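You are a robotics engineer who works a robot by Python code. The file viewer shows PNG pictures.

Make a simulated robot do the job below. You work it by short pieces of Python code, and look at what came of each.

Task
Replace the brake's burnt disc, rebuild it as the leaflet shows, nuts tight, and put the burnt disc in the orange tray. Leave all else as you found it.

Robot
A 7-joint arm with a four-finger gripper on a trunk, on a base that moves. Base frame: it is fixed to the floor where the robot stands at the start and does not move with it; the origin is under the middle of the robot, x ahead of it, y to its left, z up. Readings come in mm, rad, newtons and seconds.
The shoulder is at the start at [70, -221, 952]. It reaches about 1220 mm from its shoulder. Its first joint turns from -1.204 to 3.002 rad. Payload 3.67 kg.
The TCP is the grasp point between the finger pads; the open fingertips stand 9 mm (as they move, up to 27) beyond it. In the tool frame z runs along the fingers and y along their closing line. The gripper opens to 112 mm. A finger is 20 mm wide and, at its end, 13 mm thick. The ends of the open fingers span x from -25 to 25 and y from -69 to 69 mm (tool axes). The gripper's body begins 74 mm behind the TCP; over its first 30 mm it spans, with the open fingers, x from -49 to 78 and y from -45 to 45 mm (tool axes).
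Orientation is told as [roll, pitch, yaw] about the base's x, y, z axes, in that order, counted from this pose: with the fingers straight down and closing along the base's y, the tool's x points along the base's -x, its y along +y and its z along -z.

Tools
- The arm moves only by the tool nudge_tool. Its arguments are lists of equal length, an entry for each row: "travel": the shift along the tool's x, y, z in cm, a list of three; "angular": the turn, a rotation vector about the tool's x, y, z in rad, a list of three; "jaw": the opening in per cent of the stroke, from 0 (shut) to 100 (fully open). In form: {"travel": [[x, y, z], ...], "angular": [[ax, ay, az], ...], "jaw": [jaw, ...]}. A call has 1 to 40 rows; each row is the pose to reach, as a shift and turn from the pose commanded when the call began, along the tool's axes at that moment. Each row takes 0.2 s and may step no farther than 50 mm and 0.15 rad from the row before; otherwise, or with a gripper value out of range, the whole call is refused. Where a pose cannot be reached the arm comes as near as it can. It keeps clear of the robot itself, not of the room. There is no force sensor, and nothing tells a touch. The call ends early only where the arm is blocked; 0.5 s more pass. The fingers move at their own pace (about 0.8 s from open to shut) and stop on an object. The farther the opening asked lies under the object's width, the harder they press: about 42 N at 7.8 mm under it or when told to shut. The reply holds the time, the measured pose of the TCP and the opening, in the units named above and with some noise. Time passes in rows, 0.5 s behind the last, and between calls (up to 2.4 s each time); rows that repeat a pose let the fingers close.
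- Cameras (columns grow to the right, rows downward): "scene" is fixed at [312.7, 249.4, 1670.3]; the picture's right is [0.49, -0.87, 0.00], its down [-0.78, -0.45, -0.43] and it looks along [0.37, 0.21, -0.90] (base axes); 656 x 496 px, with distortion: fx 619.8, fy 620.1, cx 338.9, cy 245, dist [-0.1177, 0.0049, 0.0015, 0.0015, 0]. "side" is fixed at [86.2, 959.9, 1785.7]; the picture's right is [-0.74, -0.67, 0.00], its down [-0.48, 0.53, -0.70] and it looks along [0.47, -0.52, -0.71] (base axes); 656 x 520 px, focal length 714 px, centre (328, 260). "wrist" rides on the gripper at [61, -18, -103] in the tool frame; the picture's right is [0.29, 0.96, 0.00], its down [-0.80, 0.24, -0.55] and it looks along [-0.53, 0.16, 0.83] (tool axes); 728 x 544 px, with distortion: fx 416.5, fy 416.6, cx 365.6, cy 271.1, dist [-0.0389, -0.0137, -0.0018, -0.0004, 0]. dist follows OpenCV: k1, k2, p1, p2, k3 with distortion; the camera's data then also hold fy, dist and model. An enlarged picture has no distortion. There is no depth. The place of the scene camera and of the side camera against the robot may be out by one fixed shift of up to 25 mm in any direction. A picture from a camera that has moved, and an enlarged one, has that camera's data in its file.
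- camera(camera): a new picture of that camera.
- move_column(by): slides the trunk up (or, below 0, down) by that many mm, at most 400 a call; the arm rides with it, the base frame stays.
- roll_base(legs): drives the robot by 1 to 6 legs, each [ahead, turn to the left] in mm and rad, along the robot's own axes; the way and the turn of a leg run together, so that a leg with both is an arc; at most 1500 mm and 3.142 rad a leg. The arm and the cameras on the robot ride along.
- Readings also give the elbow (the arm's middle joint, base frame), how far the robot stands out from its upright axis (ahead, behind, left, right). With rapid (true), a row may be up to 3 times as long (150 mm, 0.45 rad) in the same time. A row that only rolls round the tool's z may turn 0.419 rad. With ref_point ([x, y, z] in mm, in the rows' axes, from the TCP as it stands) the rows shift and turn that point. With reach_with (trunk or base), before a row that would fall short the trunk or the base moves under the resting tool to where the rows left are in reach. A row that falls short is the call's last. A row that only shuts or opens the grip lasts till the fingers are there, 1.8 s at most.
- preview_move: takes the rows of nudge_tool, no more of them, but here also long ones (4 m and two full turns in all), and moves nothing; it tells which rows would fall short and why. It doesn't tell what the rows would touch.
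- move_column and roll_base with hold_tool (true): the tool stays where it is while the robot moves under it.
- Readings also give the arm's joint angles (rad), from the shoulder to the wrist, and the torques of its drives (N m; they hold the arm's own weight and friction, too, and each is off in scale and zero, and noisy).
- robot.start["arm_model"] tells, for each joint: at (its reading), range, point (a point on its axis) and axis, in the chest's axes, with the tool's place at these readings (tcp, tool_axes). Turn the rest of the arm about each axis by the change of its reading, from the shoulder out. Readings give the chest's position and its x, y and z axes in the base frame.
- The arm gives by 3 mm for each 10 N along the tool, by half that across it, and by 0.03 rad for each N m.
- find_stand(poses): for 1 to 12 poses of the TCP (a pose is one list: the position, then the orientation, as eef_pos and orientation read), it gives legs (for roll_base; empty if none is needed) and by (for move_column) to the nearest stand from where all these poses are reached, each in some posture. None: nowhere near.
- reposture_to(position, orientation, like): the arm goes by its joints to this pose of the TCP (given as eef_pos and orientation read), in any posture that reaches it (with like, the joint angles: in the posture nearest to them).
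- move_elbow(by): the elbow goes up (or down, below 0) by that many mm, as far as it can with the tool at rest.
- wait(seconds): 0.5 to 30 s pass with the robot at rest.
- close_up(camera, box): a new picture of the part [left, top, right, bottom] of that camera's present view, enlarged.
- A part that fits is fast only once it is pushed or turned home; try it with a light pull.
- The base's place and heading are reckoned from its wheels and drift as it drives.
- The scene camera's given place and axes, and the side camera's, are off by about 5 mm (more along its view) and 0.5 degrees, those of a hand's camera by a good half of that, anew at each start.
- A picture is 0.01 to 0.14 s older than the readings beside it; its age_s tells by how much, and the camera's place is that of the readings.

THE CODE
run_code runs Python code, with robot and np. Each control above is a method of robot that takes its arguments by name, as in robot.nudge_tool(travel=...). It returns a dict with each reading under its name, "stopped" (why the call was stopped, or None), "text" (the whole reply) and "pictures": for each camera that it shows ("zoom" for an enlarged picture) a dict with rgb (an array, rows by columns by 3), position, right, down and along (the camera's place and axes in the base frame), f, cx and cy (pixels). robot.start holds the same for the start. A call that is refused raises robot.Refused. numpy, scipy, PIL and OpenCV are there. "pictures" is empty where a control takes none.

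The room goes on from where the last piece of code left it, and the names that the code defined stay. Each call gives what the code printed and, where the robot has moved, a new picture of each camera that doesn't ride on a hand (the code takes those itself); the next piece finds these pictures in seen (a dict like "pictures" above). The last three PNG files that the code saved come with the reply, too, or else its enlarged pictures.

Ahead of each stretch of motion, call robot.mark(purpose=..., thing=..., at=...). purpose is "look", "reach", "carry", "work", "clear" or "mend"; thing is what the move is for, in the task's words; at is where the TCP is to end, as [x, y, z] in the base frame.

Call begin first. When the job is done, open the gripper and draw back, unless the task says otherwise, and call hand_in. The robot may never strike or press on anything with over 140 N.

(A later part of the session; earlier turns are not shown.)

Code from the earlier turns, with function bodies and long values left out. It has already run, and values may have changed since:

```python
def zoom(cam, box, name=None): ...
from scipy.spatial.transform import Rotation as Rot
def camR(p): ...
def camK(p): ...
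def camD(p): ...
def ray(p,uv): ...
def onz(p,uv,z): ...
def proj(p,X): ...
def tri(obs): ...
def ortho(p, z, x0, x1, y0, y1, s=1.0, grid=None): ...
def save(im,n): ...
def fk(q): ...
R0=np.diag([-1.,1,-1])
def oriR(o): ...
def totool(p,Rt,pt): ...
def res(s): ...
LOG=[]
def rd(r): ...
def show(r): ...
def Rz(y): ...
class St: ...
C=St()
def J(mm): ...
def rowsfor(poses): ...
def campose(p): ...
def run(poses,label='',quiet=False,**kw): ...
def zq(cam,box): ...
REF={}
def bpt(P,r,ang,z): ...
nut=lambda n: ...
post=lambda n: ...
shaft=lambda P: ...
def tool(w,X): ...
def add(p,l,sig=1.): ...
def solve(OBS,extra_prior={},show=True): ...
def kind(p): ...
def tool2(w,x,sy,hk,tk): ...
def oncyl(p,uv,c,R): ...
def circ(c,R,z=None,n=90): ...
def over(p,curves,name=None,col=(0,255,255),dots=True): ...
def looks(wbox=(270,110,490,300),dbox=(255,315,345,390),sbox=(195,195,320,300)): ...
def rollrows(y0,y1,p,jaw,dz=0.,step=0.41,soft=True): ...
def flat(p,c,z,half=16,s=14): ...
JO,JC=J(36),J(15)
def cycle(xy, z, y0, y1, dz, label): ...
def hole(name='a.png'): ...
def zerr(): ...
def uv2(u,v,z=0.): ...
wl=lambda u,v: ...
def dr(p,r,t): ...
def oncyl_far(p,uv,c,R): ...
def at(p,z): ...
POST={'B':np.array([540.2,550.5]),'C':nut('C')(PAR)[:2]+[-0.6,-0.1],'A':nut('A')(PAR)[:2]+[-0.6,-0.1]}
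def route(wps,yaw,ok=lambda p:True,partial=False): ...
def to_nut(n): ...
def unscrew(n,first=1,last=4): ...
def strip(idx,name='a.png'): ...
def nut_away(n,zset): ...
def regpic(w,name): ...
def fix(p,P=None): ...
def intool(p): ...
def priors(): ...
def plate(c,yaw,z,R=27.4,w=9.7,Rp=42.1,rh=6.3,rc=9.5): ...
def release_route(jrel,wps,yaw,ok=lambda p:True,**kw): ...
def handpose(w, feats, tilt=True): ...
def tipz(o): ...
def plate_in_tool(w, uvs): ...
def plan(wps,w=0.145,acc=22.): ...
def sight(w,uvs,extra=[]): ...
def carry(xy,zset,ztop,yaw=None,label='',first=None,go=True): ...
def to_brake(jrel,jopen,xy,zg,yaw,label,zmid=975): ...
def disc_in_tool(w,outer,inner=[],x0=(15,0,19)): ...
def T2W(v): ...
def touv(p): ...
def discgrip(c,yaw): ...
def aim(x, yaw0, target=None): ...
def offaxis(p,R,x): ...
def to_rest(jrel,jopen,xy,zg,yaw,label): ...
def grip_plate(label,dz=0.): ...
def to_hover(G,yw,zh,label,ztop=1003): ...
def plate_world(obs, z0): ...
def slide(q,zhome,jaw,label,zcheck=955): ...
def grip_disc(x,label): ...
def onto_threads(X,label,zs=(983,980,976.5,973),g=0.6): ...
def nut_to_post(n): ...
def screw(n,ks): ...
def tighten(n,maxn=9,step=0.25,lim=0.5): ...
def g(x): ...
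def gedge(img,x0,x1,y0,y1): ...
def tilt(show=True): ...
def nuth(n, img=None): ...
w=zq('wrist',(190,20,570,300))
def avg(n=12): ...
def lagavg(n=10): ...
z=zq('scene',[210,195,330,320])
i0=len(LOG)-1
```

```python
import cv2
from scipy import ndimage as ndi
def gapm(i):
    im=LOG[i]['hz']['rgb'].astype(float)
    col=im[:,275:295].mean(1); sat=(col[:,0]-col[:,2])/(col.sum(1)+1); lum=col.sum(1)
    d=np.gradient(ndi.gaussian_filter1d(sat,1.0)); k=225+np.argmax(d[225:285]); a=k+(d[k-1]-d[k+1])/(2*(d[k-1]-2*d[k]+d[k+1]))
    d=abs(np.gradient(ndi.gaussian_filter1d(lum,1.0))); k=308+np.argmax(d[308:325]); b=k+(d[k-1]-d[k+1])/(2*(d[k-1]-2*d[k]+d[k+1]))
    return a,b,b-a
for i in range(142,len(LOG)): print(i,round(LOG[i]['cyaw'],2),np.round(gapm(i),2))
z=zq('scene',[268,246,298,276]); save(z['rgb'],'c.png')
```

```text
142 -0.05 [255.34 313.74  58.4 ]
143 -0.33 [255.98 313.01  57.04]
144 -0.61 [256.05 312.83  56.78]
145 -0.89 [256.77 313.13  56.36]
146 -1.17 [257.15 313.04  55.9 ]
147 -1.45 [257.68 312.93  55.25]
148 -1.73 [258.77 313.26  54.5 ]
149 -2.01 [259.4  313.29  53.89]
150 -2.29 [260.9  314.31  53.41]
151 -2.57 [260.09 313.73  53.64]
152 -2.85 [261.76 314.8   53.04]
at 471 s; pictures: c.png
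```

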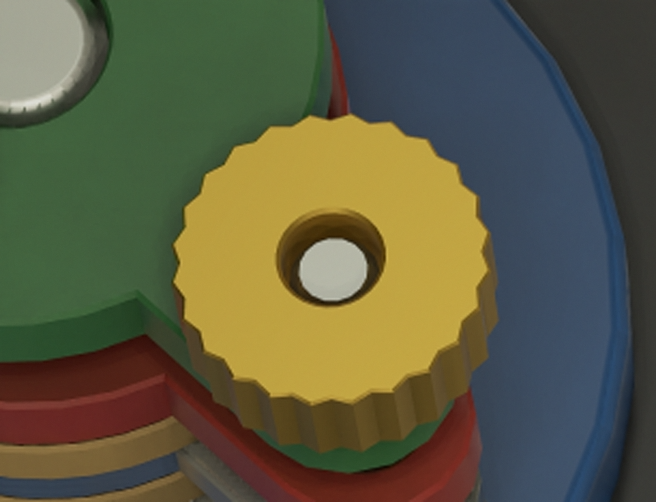

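```python
i0=len(LOG)-1
tighten('B',maxn=1,step=0.12,lim=0.6)
save(np.vstack([LOG[i]['hz']['rgb'][380:500,100:560] for i in range(149,len(LOG))]),'h.png'); print(gapm(-1))
```

```text
yaw -2.97 tau7 0.31 lag 0.012 open 25.0 z 974.5 None
(np.float64(261.87273415677436), np.float64(315.0941364142059), np.float64(53.22140225743152))
at 471 s; pictures: scene, side, h0.png, h.png
```

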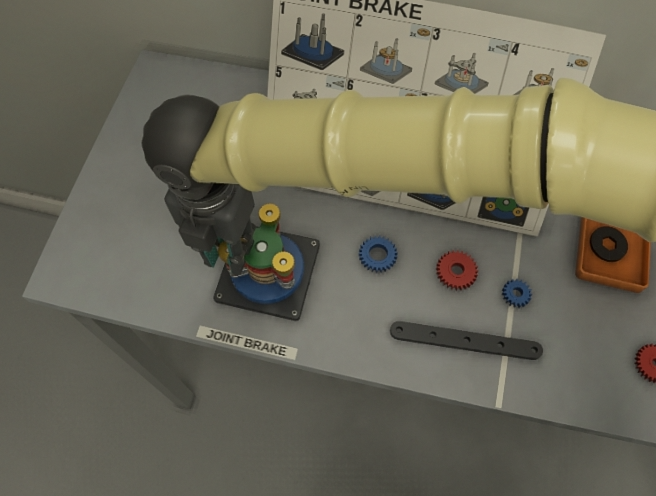

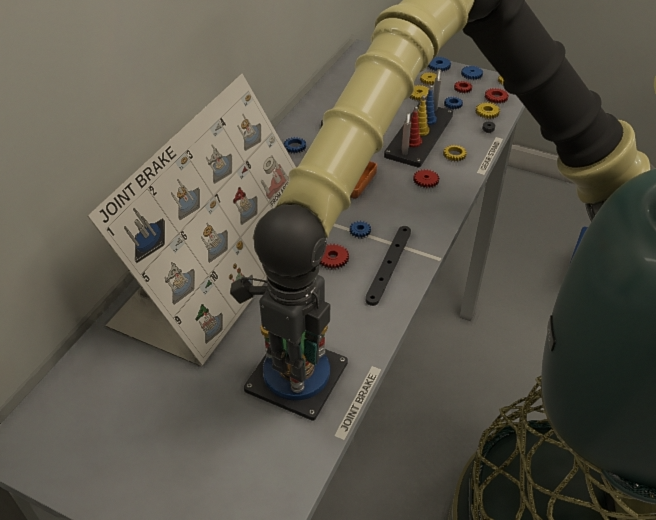

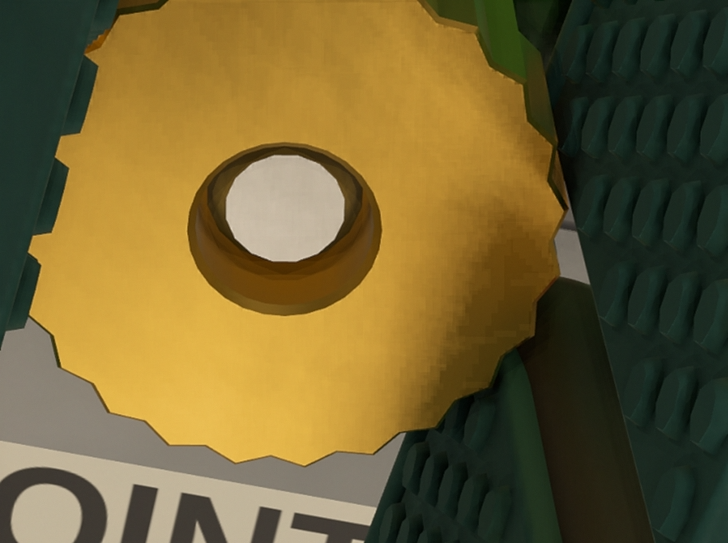

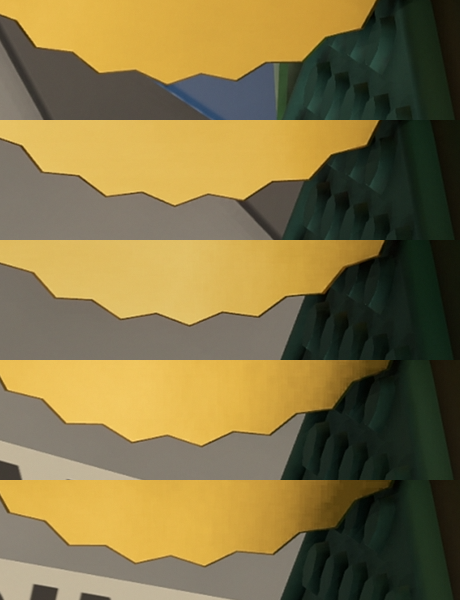

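```python
i0=len(LOG)-1
tighten('B',maxn=3,step=0.2,lim=0.7)
save(np.vstack([LOG[i]['hz']['rgb'][380:500,100:560] for i in range(i0,len(LOG))]),'h.png')
for i in range(i0,len(LOG)): print(np.round(gapm(i),2))
tilt()
```

```text
yaw -3.17 tau7 0.35 lag 0.008 open 25.0 z 974.4 None
yaw -3.37 tau7 0.46 lag 0.013 open 25.0 z 974.3 None
yaw -3.57 tau7 0.36 lag 0.011 open 25.0 z 974.2 None
[261.87 315.09  53.22]
[262.38 315.32  52.94]
[264.02 360.16  96.14]
[264.56 317.95  53.39]
green arms vs start (mm, + = higher) A,B,C [-0.36 -0.95   nan]
at 473 s; pictures: scene, side, h2.png, h.png, t.png
```

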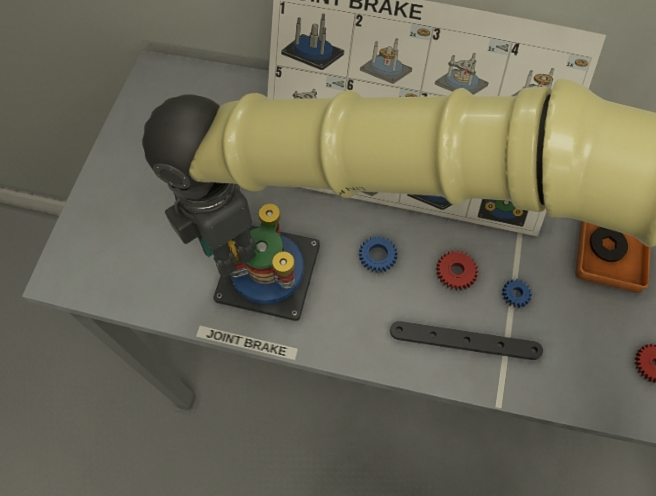

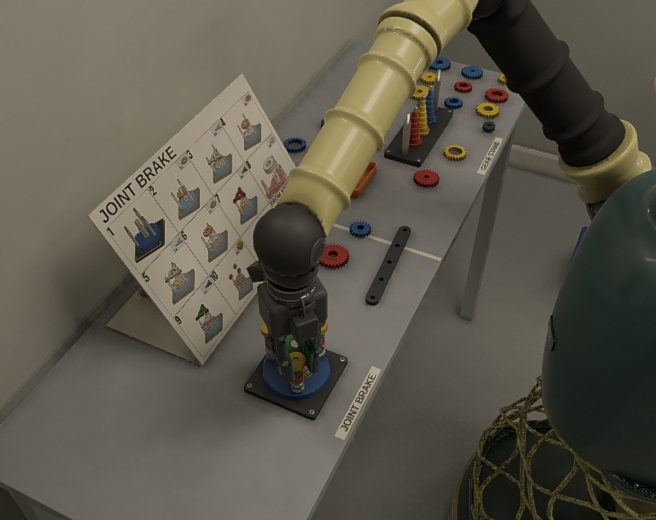

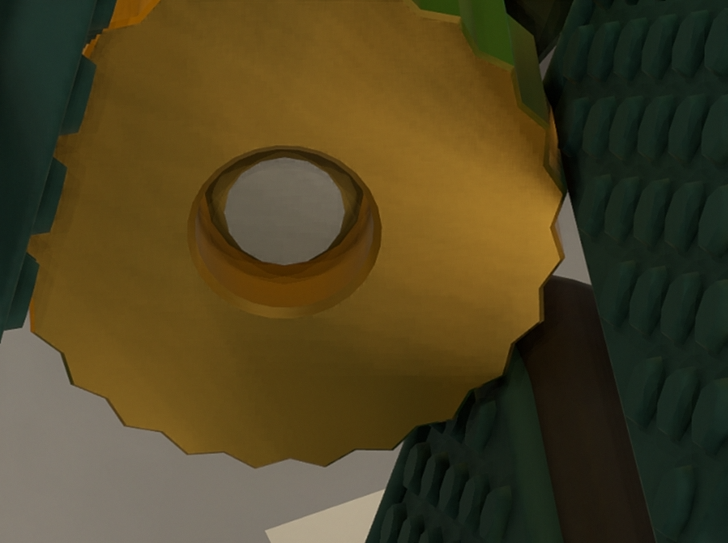

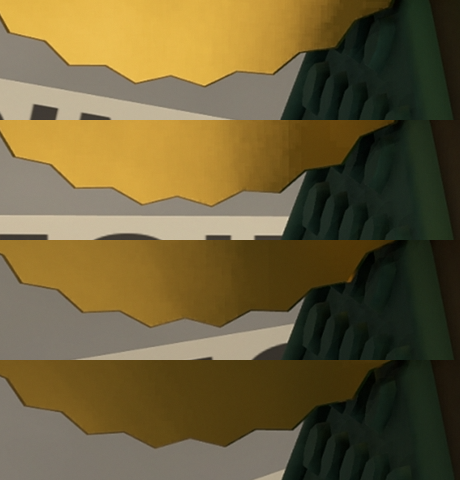

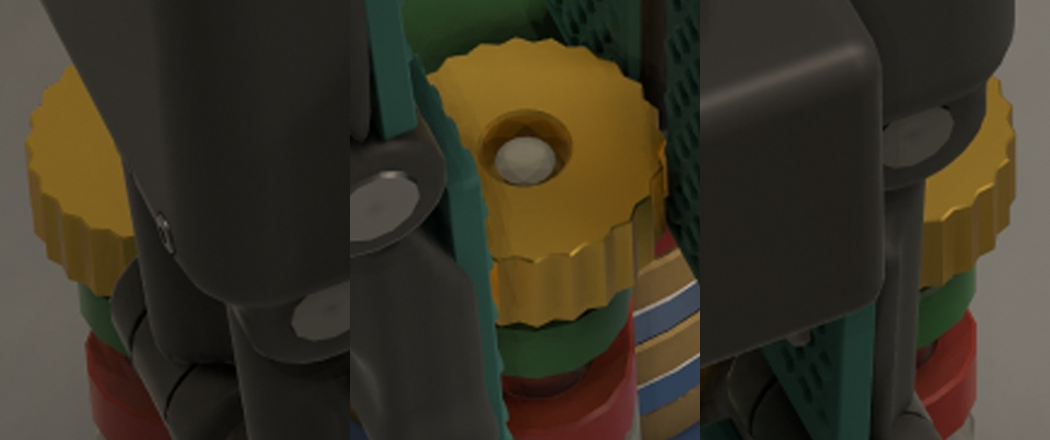

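```python
def hop(n,yaw,z=974.3):
    robot.mark(purpose='reach',thing='nut',at=list(POST[n][:2])+[z])
    ps=release_route(JO,[dict(p=at(C.p,990),v=18),dict(p=at(C.p,1004),r=12),dict(p=at(POST[n],1004),r=12),dict(p=at(POST[n],990)),dict(p=at(POST[n],z),v=14)],yaw)
    t=robot.preview_move(**rowsfor(ps))['text']; assert 'every row is in reach' in t,t
    print(len(ps),[np.round(q[0],0).tolist() for q in ps[::3]])
    return run(ps,f'to nut {n}')
r=hop('A',-0.2)
w=zq('wrist',(190,20,570,300)); save(w['rgb'],'a.png'); tilt(); print(nuth('A'),nuth('B'),nuth('C'))
```

```text
Traceback (most recent call last):
  File "code153", line 8, in <module>
    r=hop('A',-0.2)
  File "code153", line 4, in hop
    ps=release_route(JO,[dict(p=at(C.p,990),v=18),dict(p=at(C.p,1004),r=12),dict(p=at(POST[n],1004),r=12),dict(p=at(POST[n],990)),dict(p=at(POST[n],z),v=14)],yaw)
  File "code46", line 8, in release_route
    ps+=route(wps,yaw,ok,**kw); C.jaw=j; return ps
        ~~~~~^^^^^^^^^^^^^^^^^
  File "code38", line 10, in route
    else: raise Exception('no room to turn')
          ^^^^^^^^^^^^^^^^^^^^^^^^^^^^^^^^^^
Exception: no room to turn
at 473 s; pictures: none, as the robot has not moved
```

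```python
C.jaw=JC
def hop(n,yaw,z=974.3):
    robot.mark(purpose='reach',thing='nut',at=list(POST[n][:2])+[z])
    y=lambda f:C.yaw+(yaw-C.yaw)*f
    ps=[(C.p.copy(),C.yaw,JO)]; j=C.jaw; C.jaw=JO
    try: ps+=plan([dict(p=at(C.p,990),yaw=y(.1),v=18),dict(p=at(C.p,1004),yaw=y(.22),r=10),dict(p=at(POST[n],1004),yaw=y(.8),r=10),dict(p=at(POST[n],990),yaw=y(.92)),dict(p=at(POST[n],z),yaw=yaw,v=14)])
    finally: C.jaw=j
    t=robot.preview_move(**rowsfor(ps))['text']; assert 'every row is in reach' in t,t
    return run(ps,f'to nut {n}')
r=hop('A',-0.2)
w=zq('wrist',(190,20,570,300)); save(w['rgb'],'a.png'); tilt(); print(nuth('A'),nuth('B'),nuth('C'))
```

```text
[157] to nut A rows 25 t 479.1 cmd [610.6 532.3 974.3] yaw -0.200 | read-cmd [-0.6  0.1  0. ] cam-cmd [-0.76 -1.31 -0.12] rot(mrad) [ 4.62  2.28 -1.77] open 36.2
    q [1.998, 0.257, 1.532, 1.653, 1.988, 1.604, -0.955] tau [47.62, 5.38, 12.15, -8.45, 0.15, -0.31, 0.03] elbow [775.2, 77.9, 1160.8]
green arms vs start (mm, + = higher) A,B,C [  nan -1.   -0.42]
[0.22 0.55] [-0.56 -0.56] [ 0.03 -0.34]
at 479 s; pictures: scene, side, a.png, t.png
```

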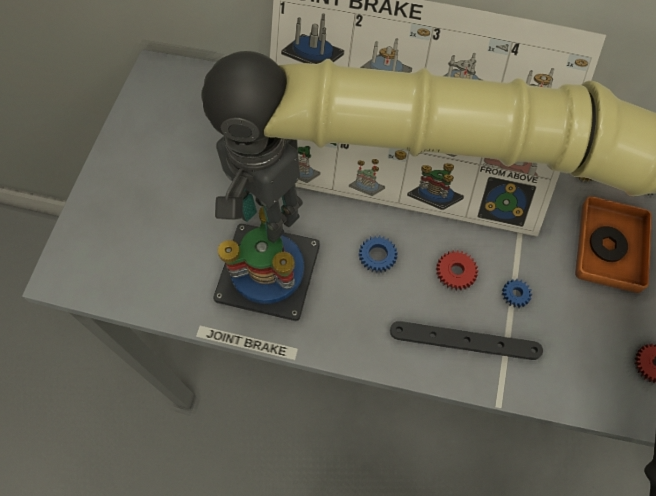

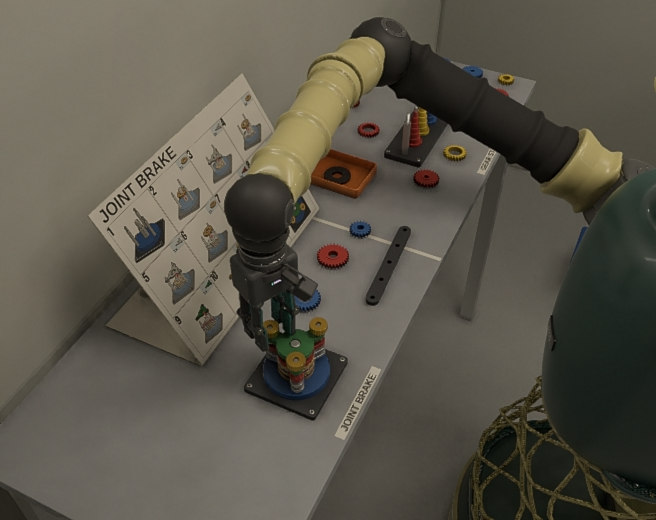

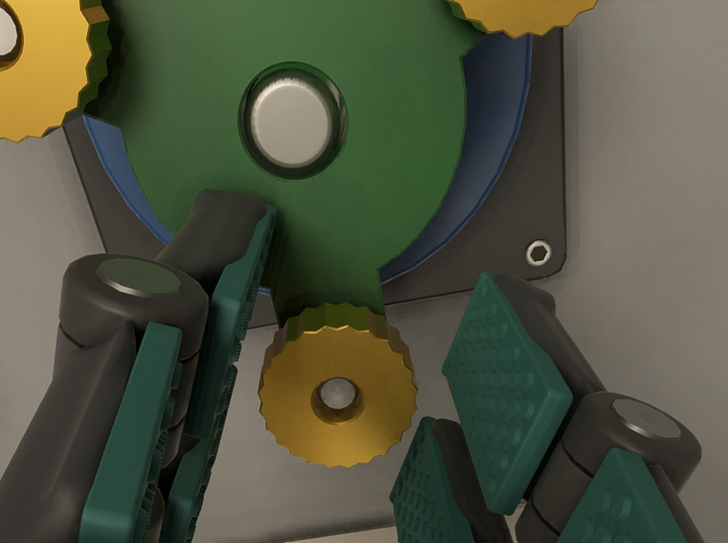

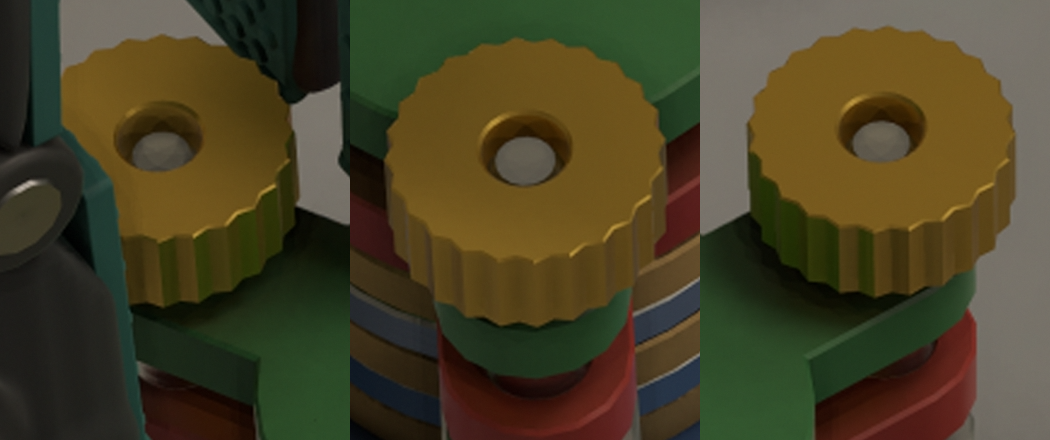

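```python
robot.mark(purpose='work',thing='nut',at=list(POST['A'][:2])+[973.9])
r=run([(C.p.copy(),C.yaw,JC)]+rollrows(C.yaw,C.yaw-2.0,C.p.copy(),JC,dz=-0.4),'tighten A'); hole('h.png'); i0=len(LOG)-1
print('lag',(r['orientation'][2]-C.yaw+np.pi)%(2*np.pi)-np.pi); tilt(); print(nuth('A'),nuth('B'),nuth('C'))
```

```text
[158] tighten A rows 8 t 481.3 cmd [610.6 532.3 973.9] yaw -2.200 | read-cmd [-0.5 -0.3 -1.4] cam-cmd [-1.35  1.76 -0.1 ] rot(mrad) [ 1.4  -0.88  3.34] open 24.8
    q [2.217, 0.216, 1.264, 1.653, 2.194, 1.405, 0.925] tau [45.58, 6.71, 11.44, -14.52, 0.1, -0.94, 0.18] elbow [723.8, 67.9, 1253.0]
lag 0.004999999999999893
green arms vs start (mm, + = higher) A,B,C [  nan -0.83 -0.23]
[-0.31  0.74] [-0.57 -0.52] [ 0.04 -0.26]
at 481 s; pictures: scene, side, h.png, t.png
```

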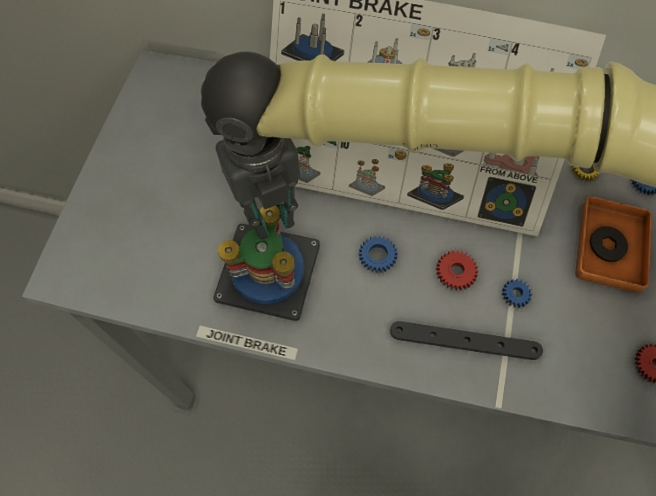

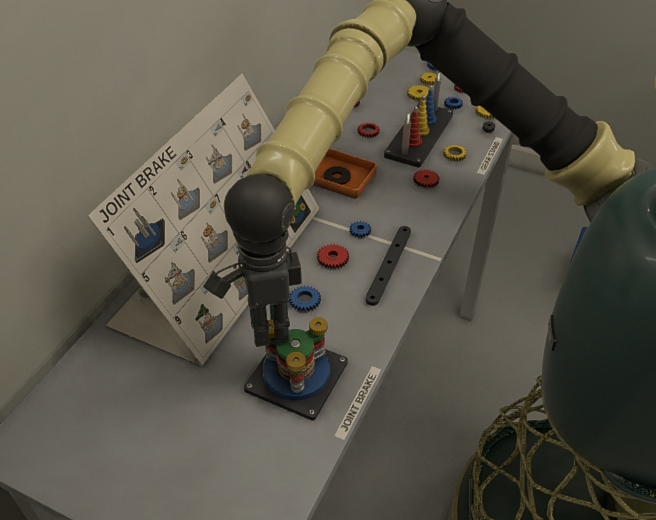

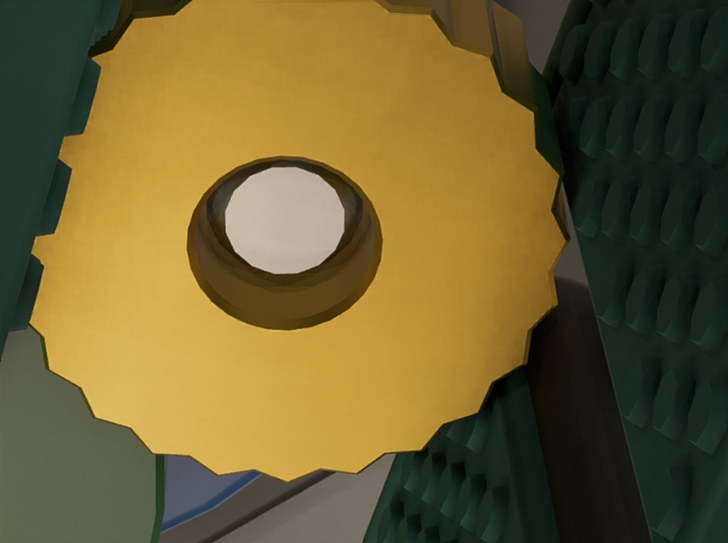

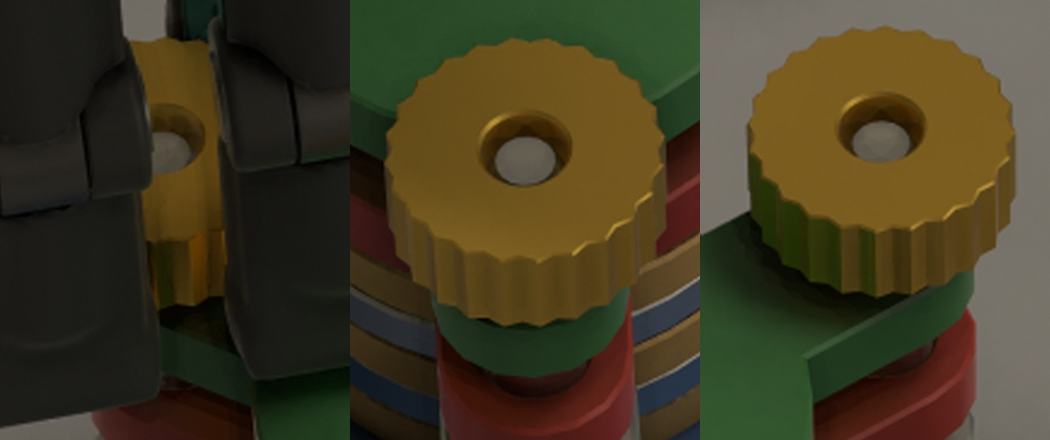

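```python
i0=len(LOG)-1
for k in range(2):
    r=run(rollrows(C.yaw,C.yaw-0.7,C.p.copy(),JC,dz=-0.1,soft=False),'tighten A'); hole('h.png')
    print('lag',(r['orientation'][2]-C.yaw+np.pi)%(2*np.pi)-np.pi)
    if r['stopped'] or r['joint torques'][6]>0.42: break
save(np.vstack([LOG[i]['hz']['rgb'][380:500,100:560] for i in range(i0,len(LOG))]),'h.png')
tilt(); print(nuth('A'),nuth('B'),nuth('C'))
```

```text
[159] tighten A rows 3 t 482.2 cmd [610.6 532.3 973.8] yaw -2.900 | read-cmd [-0.5 -0.3 -1.5] cam-cmd [-0.78 -0.26 -1.29] rot(mrad) [-1.3   1.2   8.21] open 25.1
    q [2.311, 0.182, 1.143, 1.651, 2.302, 1.321, 1.548] tau [45.65, 8.63, 11.84, -16.83, -0.09, -0.69, 0.41] elbow [690.3, 69.9, 1291.4]
lag 0.009999999999999343
[160] tighten A rows 3 t 483.3 cmd [610.6 532.3 973.7] yaw -3.600 | read-cmd [-0.5 -0.3 -1.3] cam-cmd [ 0.93 -0.03 -0.4 ] rot(mrad) [-3.67  0.63  3.21] open 24.6
    q [2.416, 0.126, 1.011, 1.651, 2.438, 1.236, 2.161] tau [42.78, 11.06, 9.6, -19.29, 0.47, -0.86, 0.34] elbow [646.6, 73.4, 1325.6]
lag 0.002814692820413356
green arms vs start (mm, + = higher) A,B,C [-7.05 -0.74 -0.09]
[-0.31 -1.15] [-0.58 -0.49] [ 0.05 -0.26]
at 483 s; pictures: scene, side, h.png, t.png
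```

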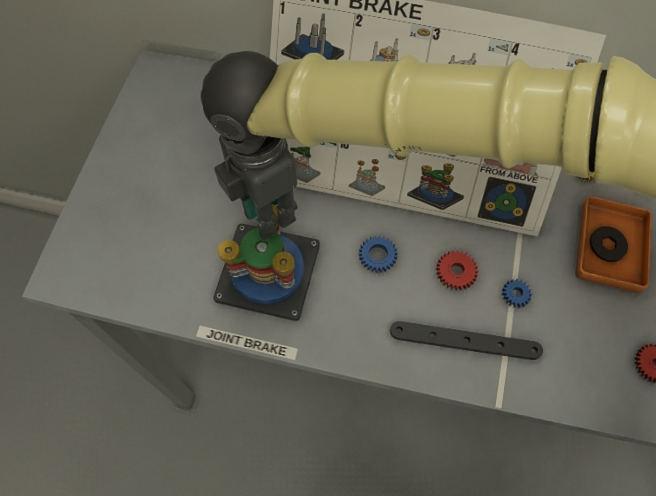

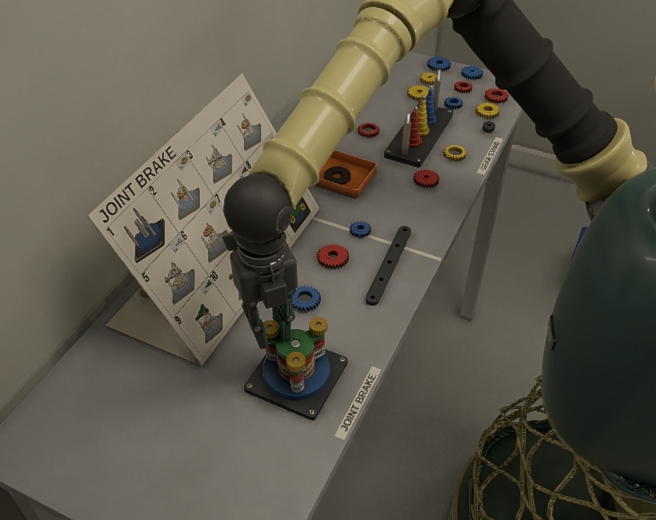

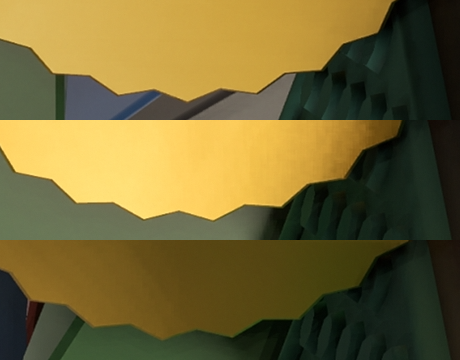

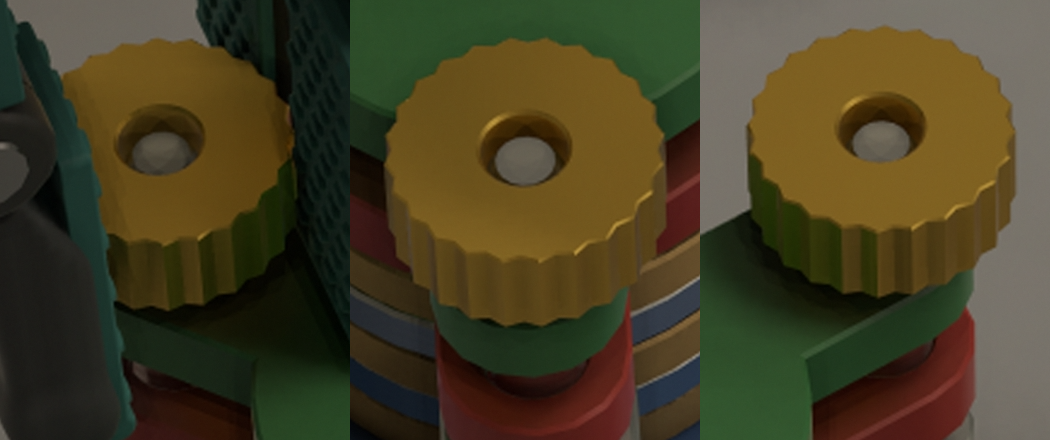

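```python
r=hop('C',-0.7)
w=zq('wrist',(190,20,570,300)); save(w['rgb'],'a.png'); tilt(); print(nuth('A'),nuth('B'),nuth('C'))
```

```text
[161] to nut C rows 22 t 488.5 cmd [559.2 480.3 974.3] yaw -0.700 | read-cmd [-0.3  1.2  0.4] cam-cmd [-1.04  0.36  0.88] rot(mrad) [-0.95  0.68  3.21] open 35.7
    q [2.061, 0.304, 1.524, 1.826, 2.047, 1.553, -0.347] tau [42.54, 3.61, 11.01, -9.75, 0.08, -0.22, 0.04] elbow [771.7, 48.8, 1189.0]
green arms vs start (mm, + = higher) A,B,C [-1.01 -0.73 -0.04]
[-0.3  -0.61] [-0.54 -0.5 ] [ 0.03 -0.89]
at 489 s; pictures: scene, side, a.png, t.png
```

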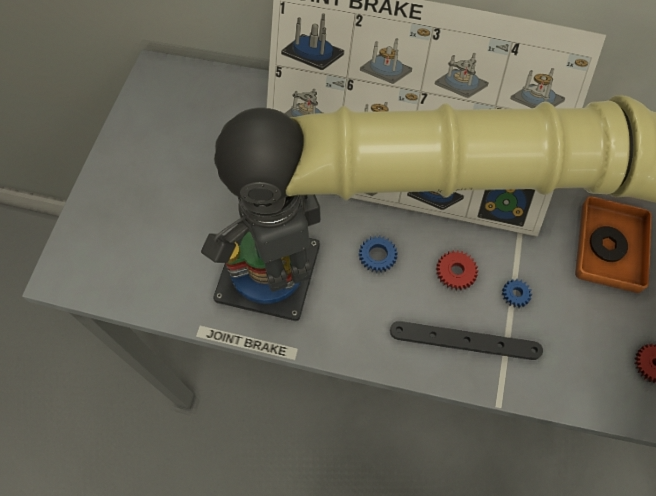

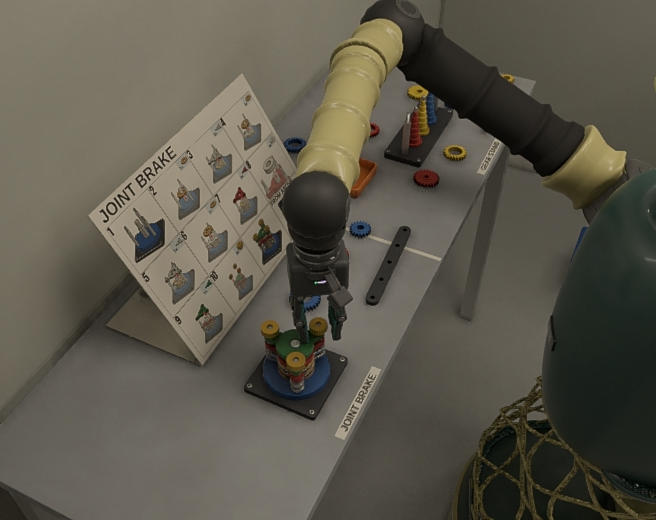

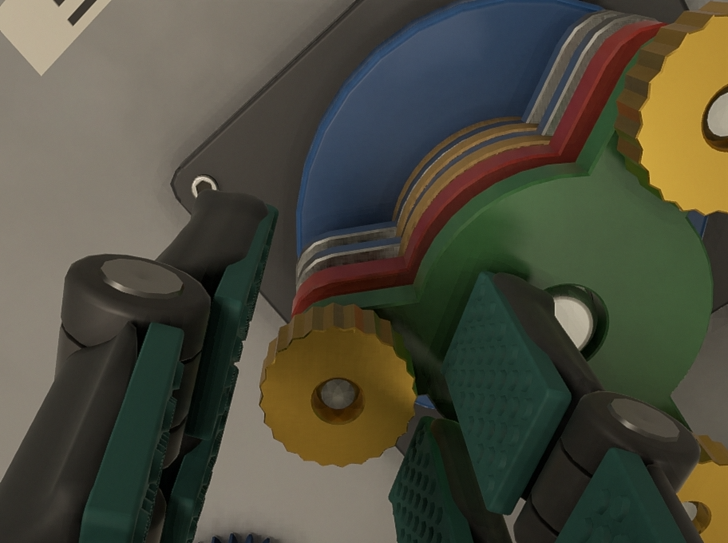

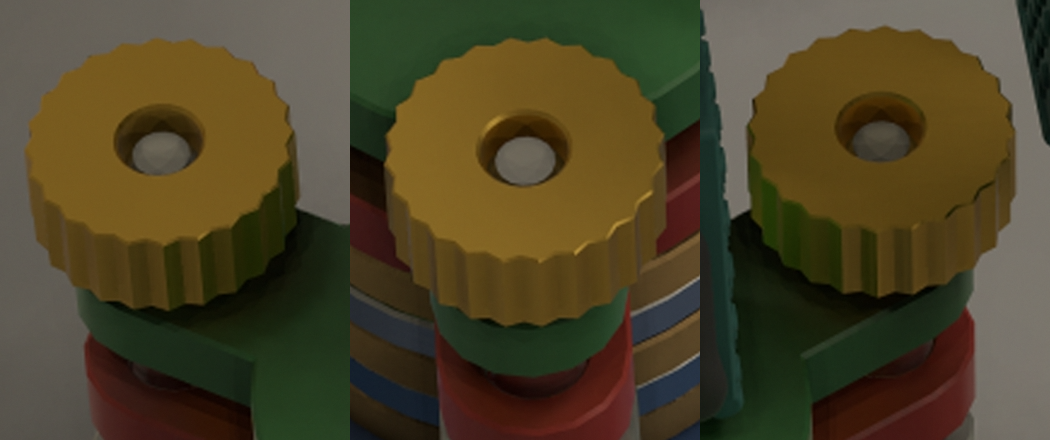

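```python
robot.mark(purpose='work',thing='nut',at=list(POST['C'][:2])+[973.8])
r=run([(C.p.copy(),C.yaw,JC)]+rollrows(C.yaw,C.yaw-2.1,C.p.copy(),JC,dz=-0.4),'tighten C'); hole('h.png'); i0=len(LOG)-1
print('lag',(r['orientation'][2]-C.yaw+np.pi)%(2*np.pi)-np.pi)
if not r['stopped'] and r['joint torques'][6]<0.45:
    r=run(rollrows(C.yaw,C.yaw-0.7,C.p.copy(),JC,dz=-0.1,soft=False),'tighten C'); hole('h.png')
    print('lag',(r['orientation'][2]-C.yaw+np.pi)%(2*np.pi)-np.pi)
save(np.vstack([LOG[i]['hz']['rgb'][380:500,100:560] for i in range(i0,len(LOG))]),'h.png')
tilt(); print(nuth('A'),nuth('B'),nuth('C'))
```

```text
[162] tighten C rows 8 t 491.0 cmd [559.2 480.3 973.9] yaw -2.800 | read-cmd [ 0.   1.3 -0.1] cam-cmd [-0.83 -0.15 -1.5 ] rot(mrad) [ 0.98  0.65 12.83] open 25.1
    q [2.347, 0.246, 1.199, 1.829, 2.288, 1.297, 1.569] tau [40.55, 6.37, 10.15, -14.26, 0.73, -0.45, 0.44] elbow [696.1, 33.0, 1302.6]
lag 0.01499999999999968
[163] tighten C rows 3 t 491.9 cmd [559.2 480.3 973.8] yaw -3.500 | read-cmd [-0.1  1.4 -0.4] cam-cmd [ 0.02 -0.06 -0.73] rot(mrad) [-2.33 -1.91  8.86] open 24.9
    q [2.468, 0.19, 1.061, 1.829, 2.417, 1.199, 2.169] tau [37.69, 12.12, 9.58, -17.24, 0.36, -0.59, 0.21] elbow [649.7, 31.3, 1347.1]
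lag 0.007814692820414137
green arms vs start (mm, + = higher) A,B,C [-0.5  -0.56   nan]
[-0.29 -0.42] [-0.49 -0.43] [-0.37  3.1 ]
at 492 s; pictures: scene, side, h.png, t.png
```

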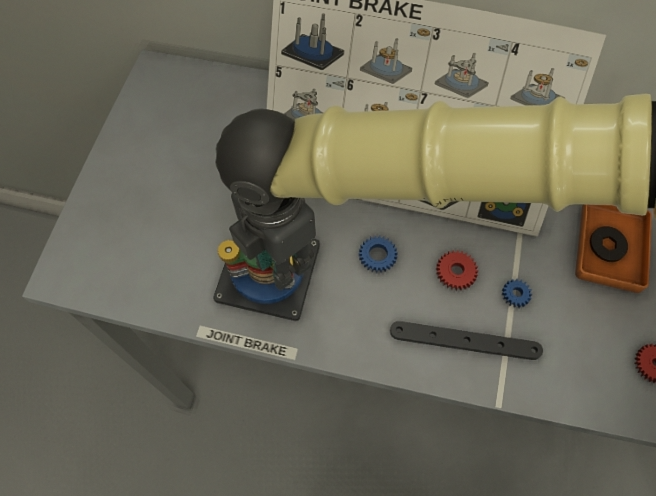

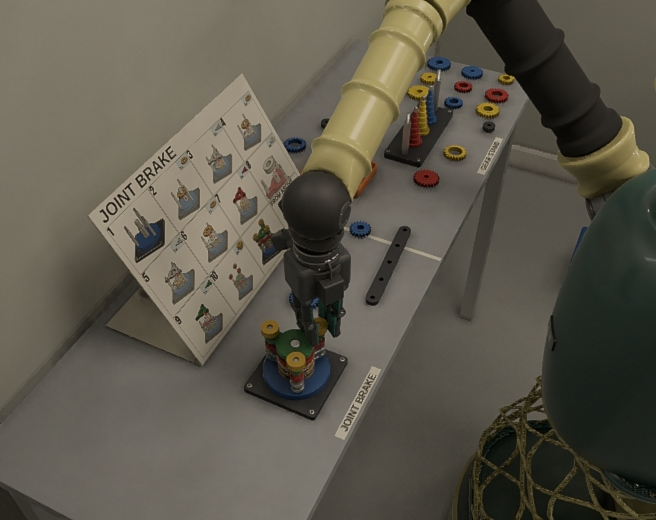

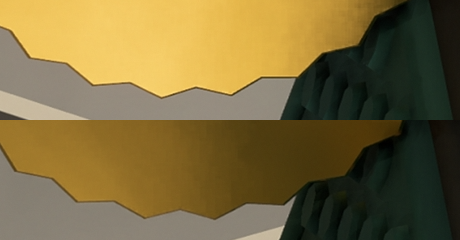

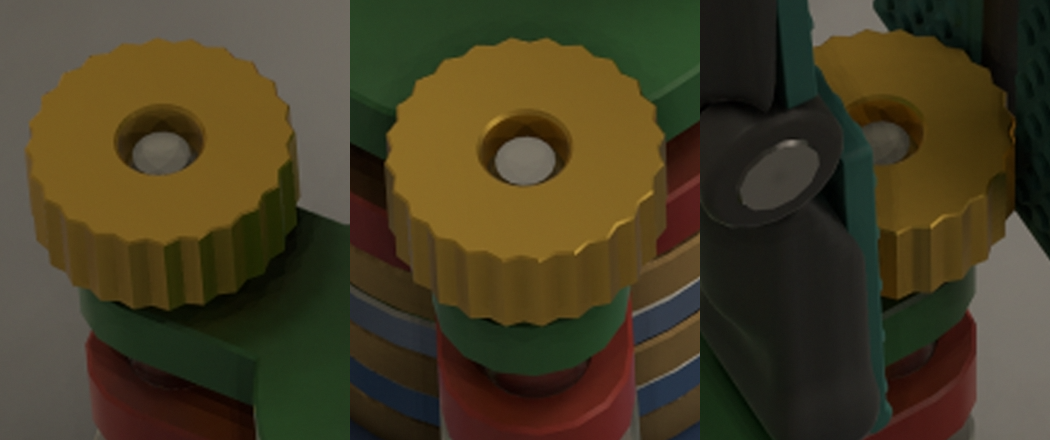

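```python
end=np.array([500.,350.,1110.])
robot.mark(purpose='clear',thing='nut',at=list(end))
ps=[(C.p.copy(),C.yaw,JO)]; j=C.jaw; C.jaw=JO
try: ps+=plan([dict(p=at(C.p,992),v=18),dict(p=at(C.p,1030),r=25),dict(p=end,jaw=100)])
finally: C.jaw=j
ps=[(q[0],q[1],q[2] if q[0][2]>1025 else JO) for q in ps]
t=robot.preview_move(**rowsfor(ps))['text']; assert 'every row is in reach' in t,t
r=run(ps,'draw back')
tilt(False); print(nuth('A'),nuth('B'),nuth('C'))
z=zq('side',[240,310,352,400]); save(np.hstack([g(REF['all']),z['rgb']]),'b.png')
save(np.vstack([np.hstack([robot.start['pictures']['scene']['rgb'],robot.camera(camera='scene')['pictures']['scene']['rgb']]),np.hstack([robot.start['pictures']['side']['rgb'],robot.camera(camera='side')['pictures']['side']['rgb']])]),'c.png')
```

```text
[164] draw back rows 9 t 494.4 cmd [ 500.  350. 1110.] yaw -3.500 | read-cmd [-0.6 -0.6  1.6] cam-cmd [-0.54  0.35  1.35] rot(mrad) [ 5.39 -2.78 -2.41] open 111.4
    q [2.597, 0.428, 1.293, 1.979, 2.494, 1.442, 2.3] tau [28.08, 0.19, 8.0, -18.25, 0.32, -0.08, 0.0] elbow [650.8, -107.5, 1365.8]
green arms vs start (mm, + = higher) A,B,C [-0.47 -0.55 -0.46]
[-0.28 -0.06] [-0.55 -0.43] [-0.42 -0.37]
at 494 s; pictures: scene, side, b.png, c.png
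```

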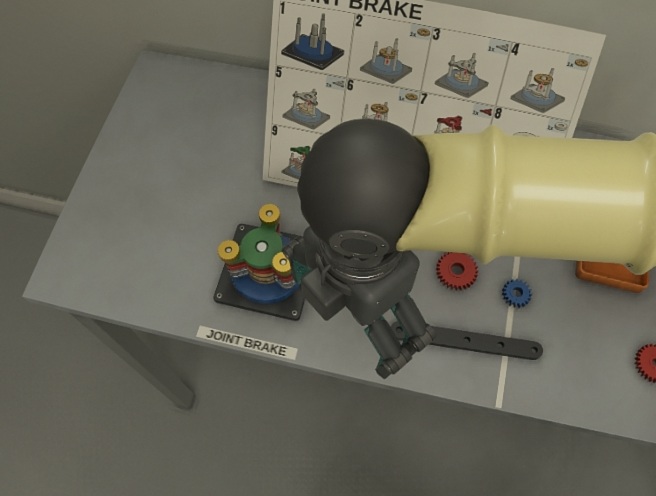

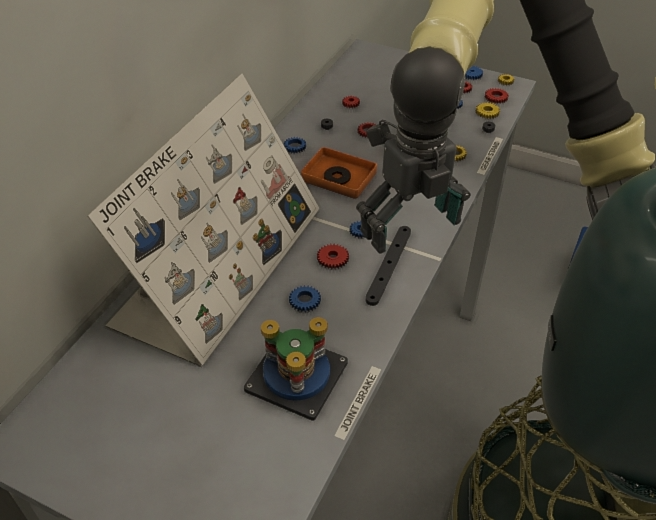

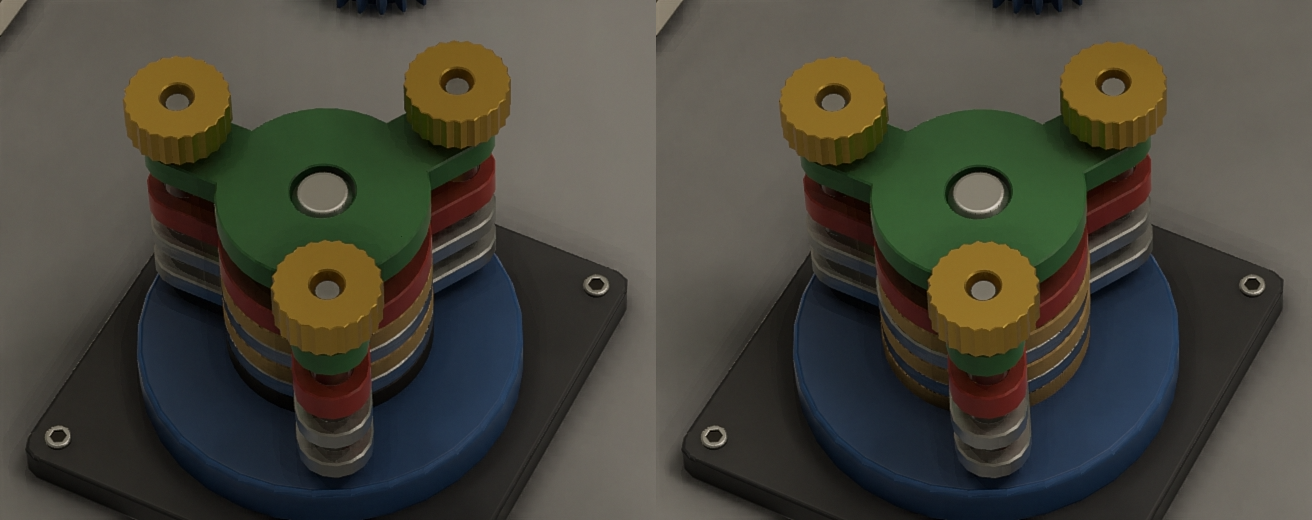

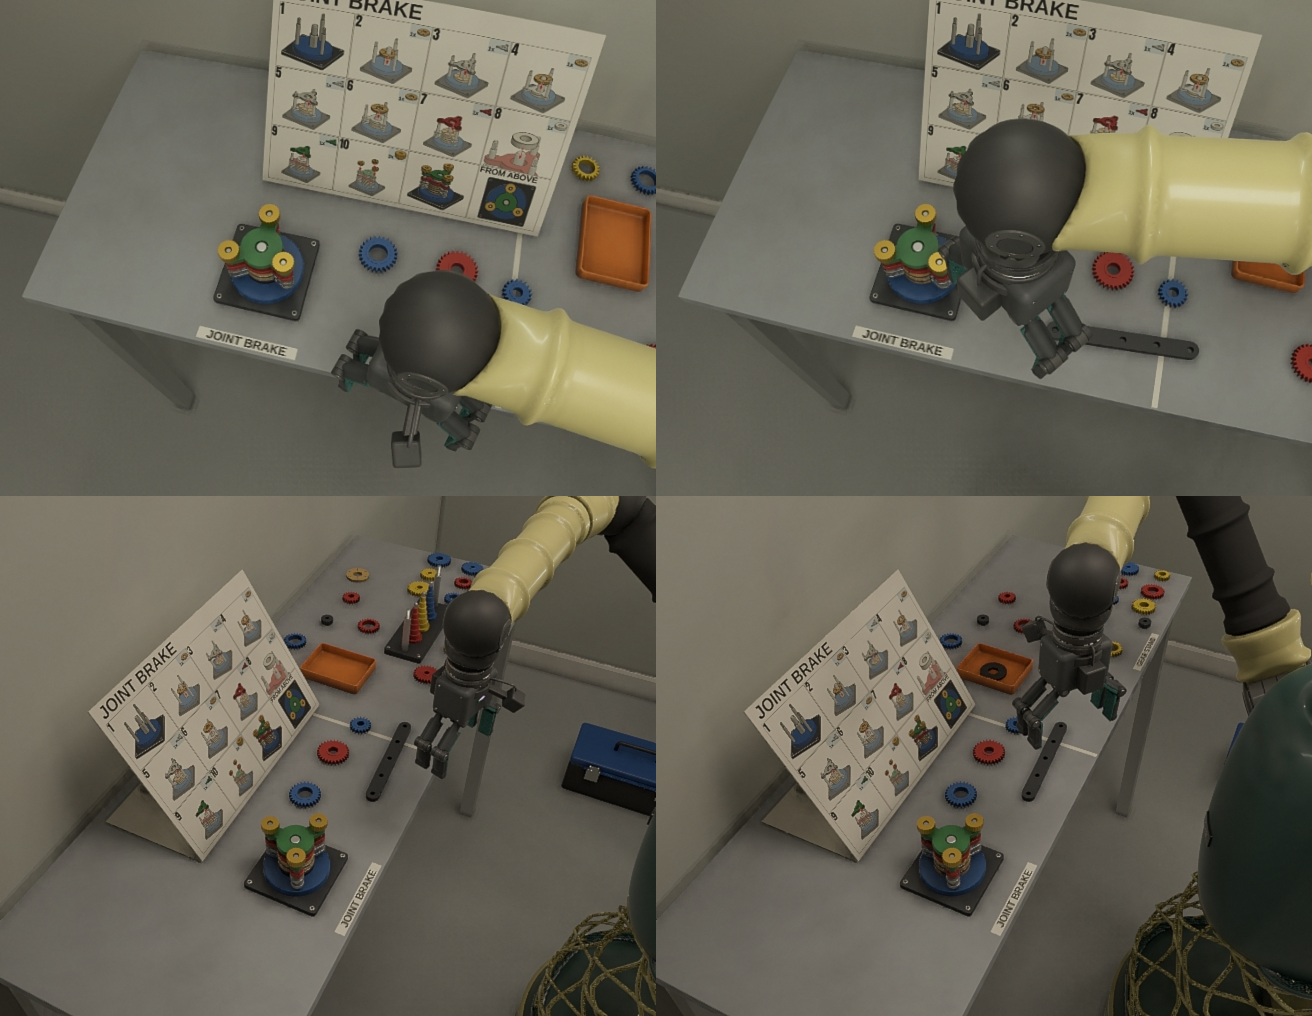

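```python
a=zq('side',[285,130,395,217])['rgb']; b=zq('side',[262,350,332,405])['rgb']
h=min(a.shape[0],b.shape[0]); save(np.hstack([a[:h],b[:h]]),'a.png')
```

```text
at 494 s; pictures: a.png
```

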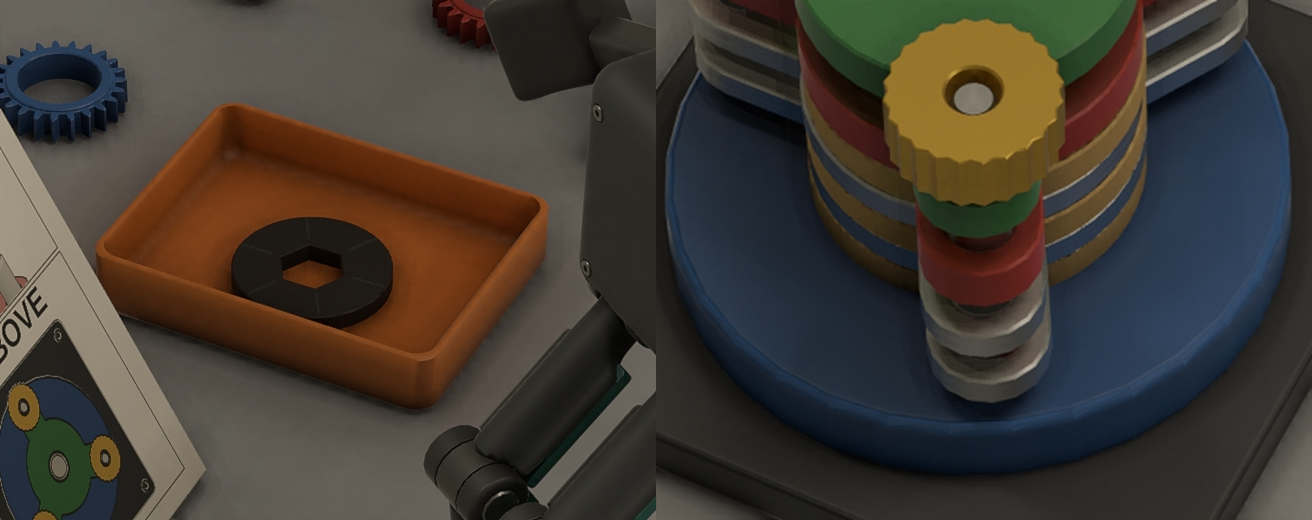

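Request:
hand_in()

```text
Handed in.
```

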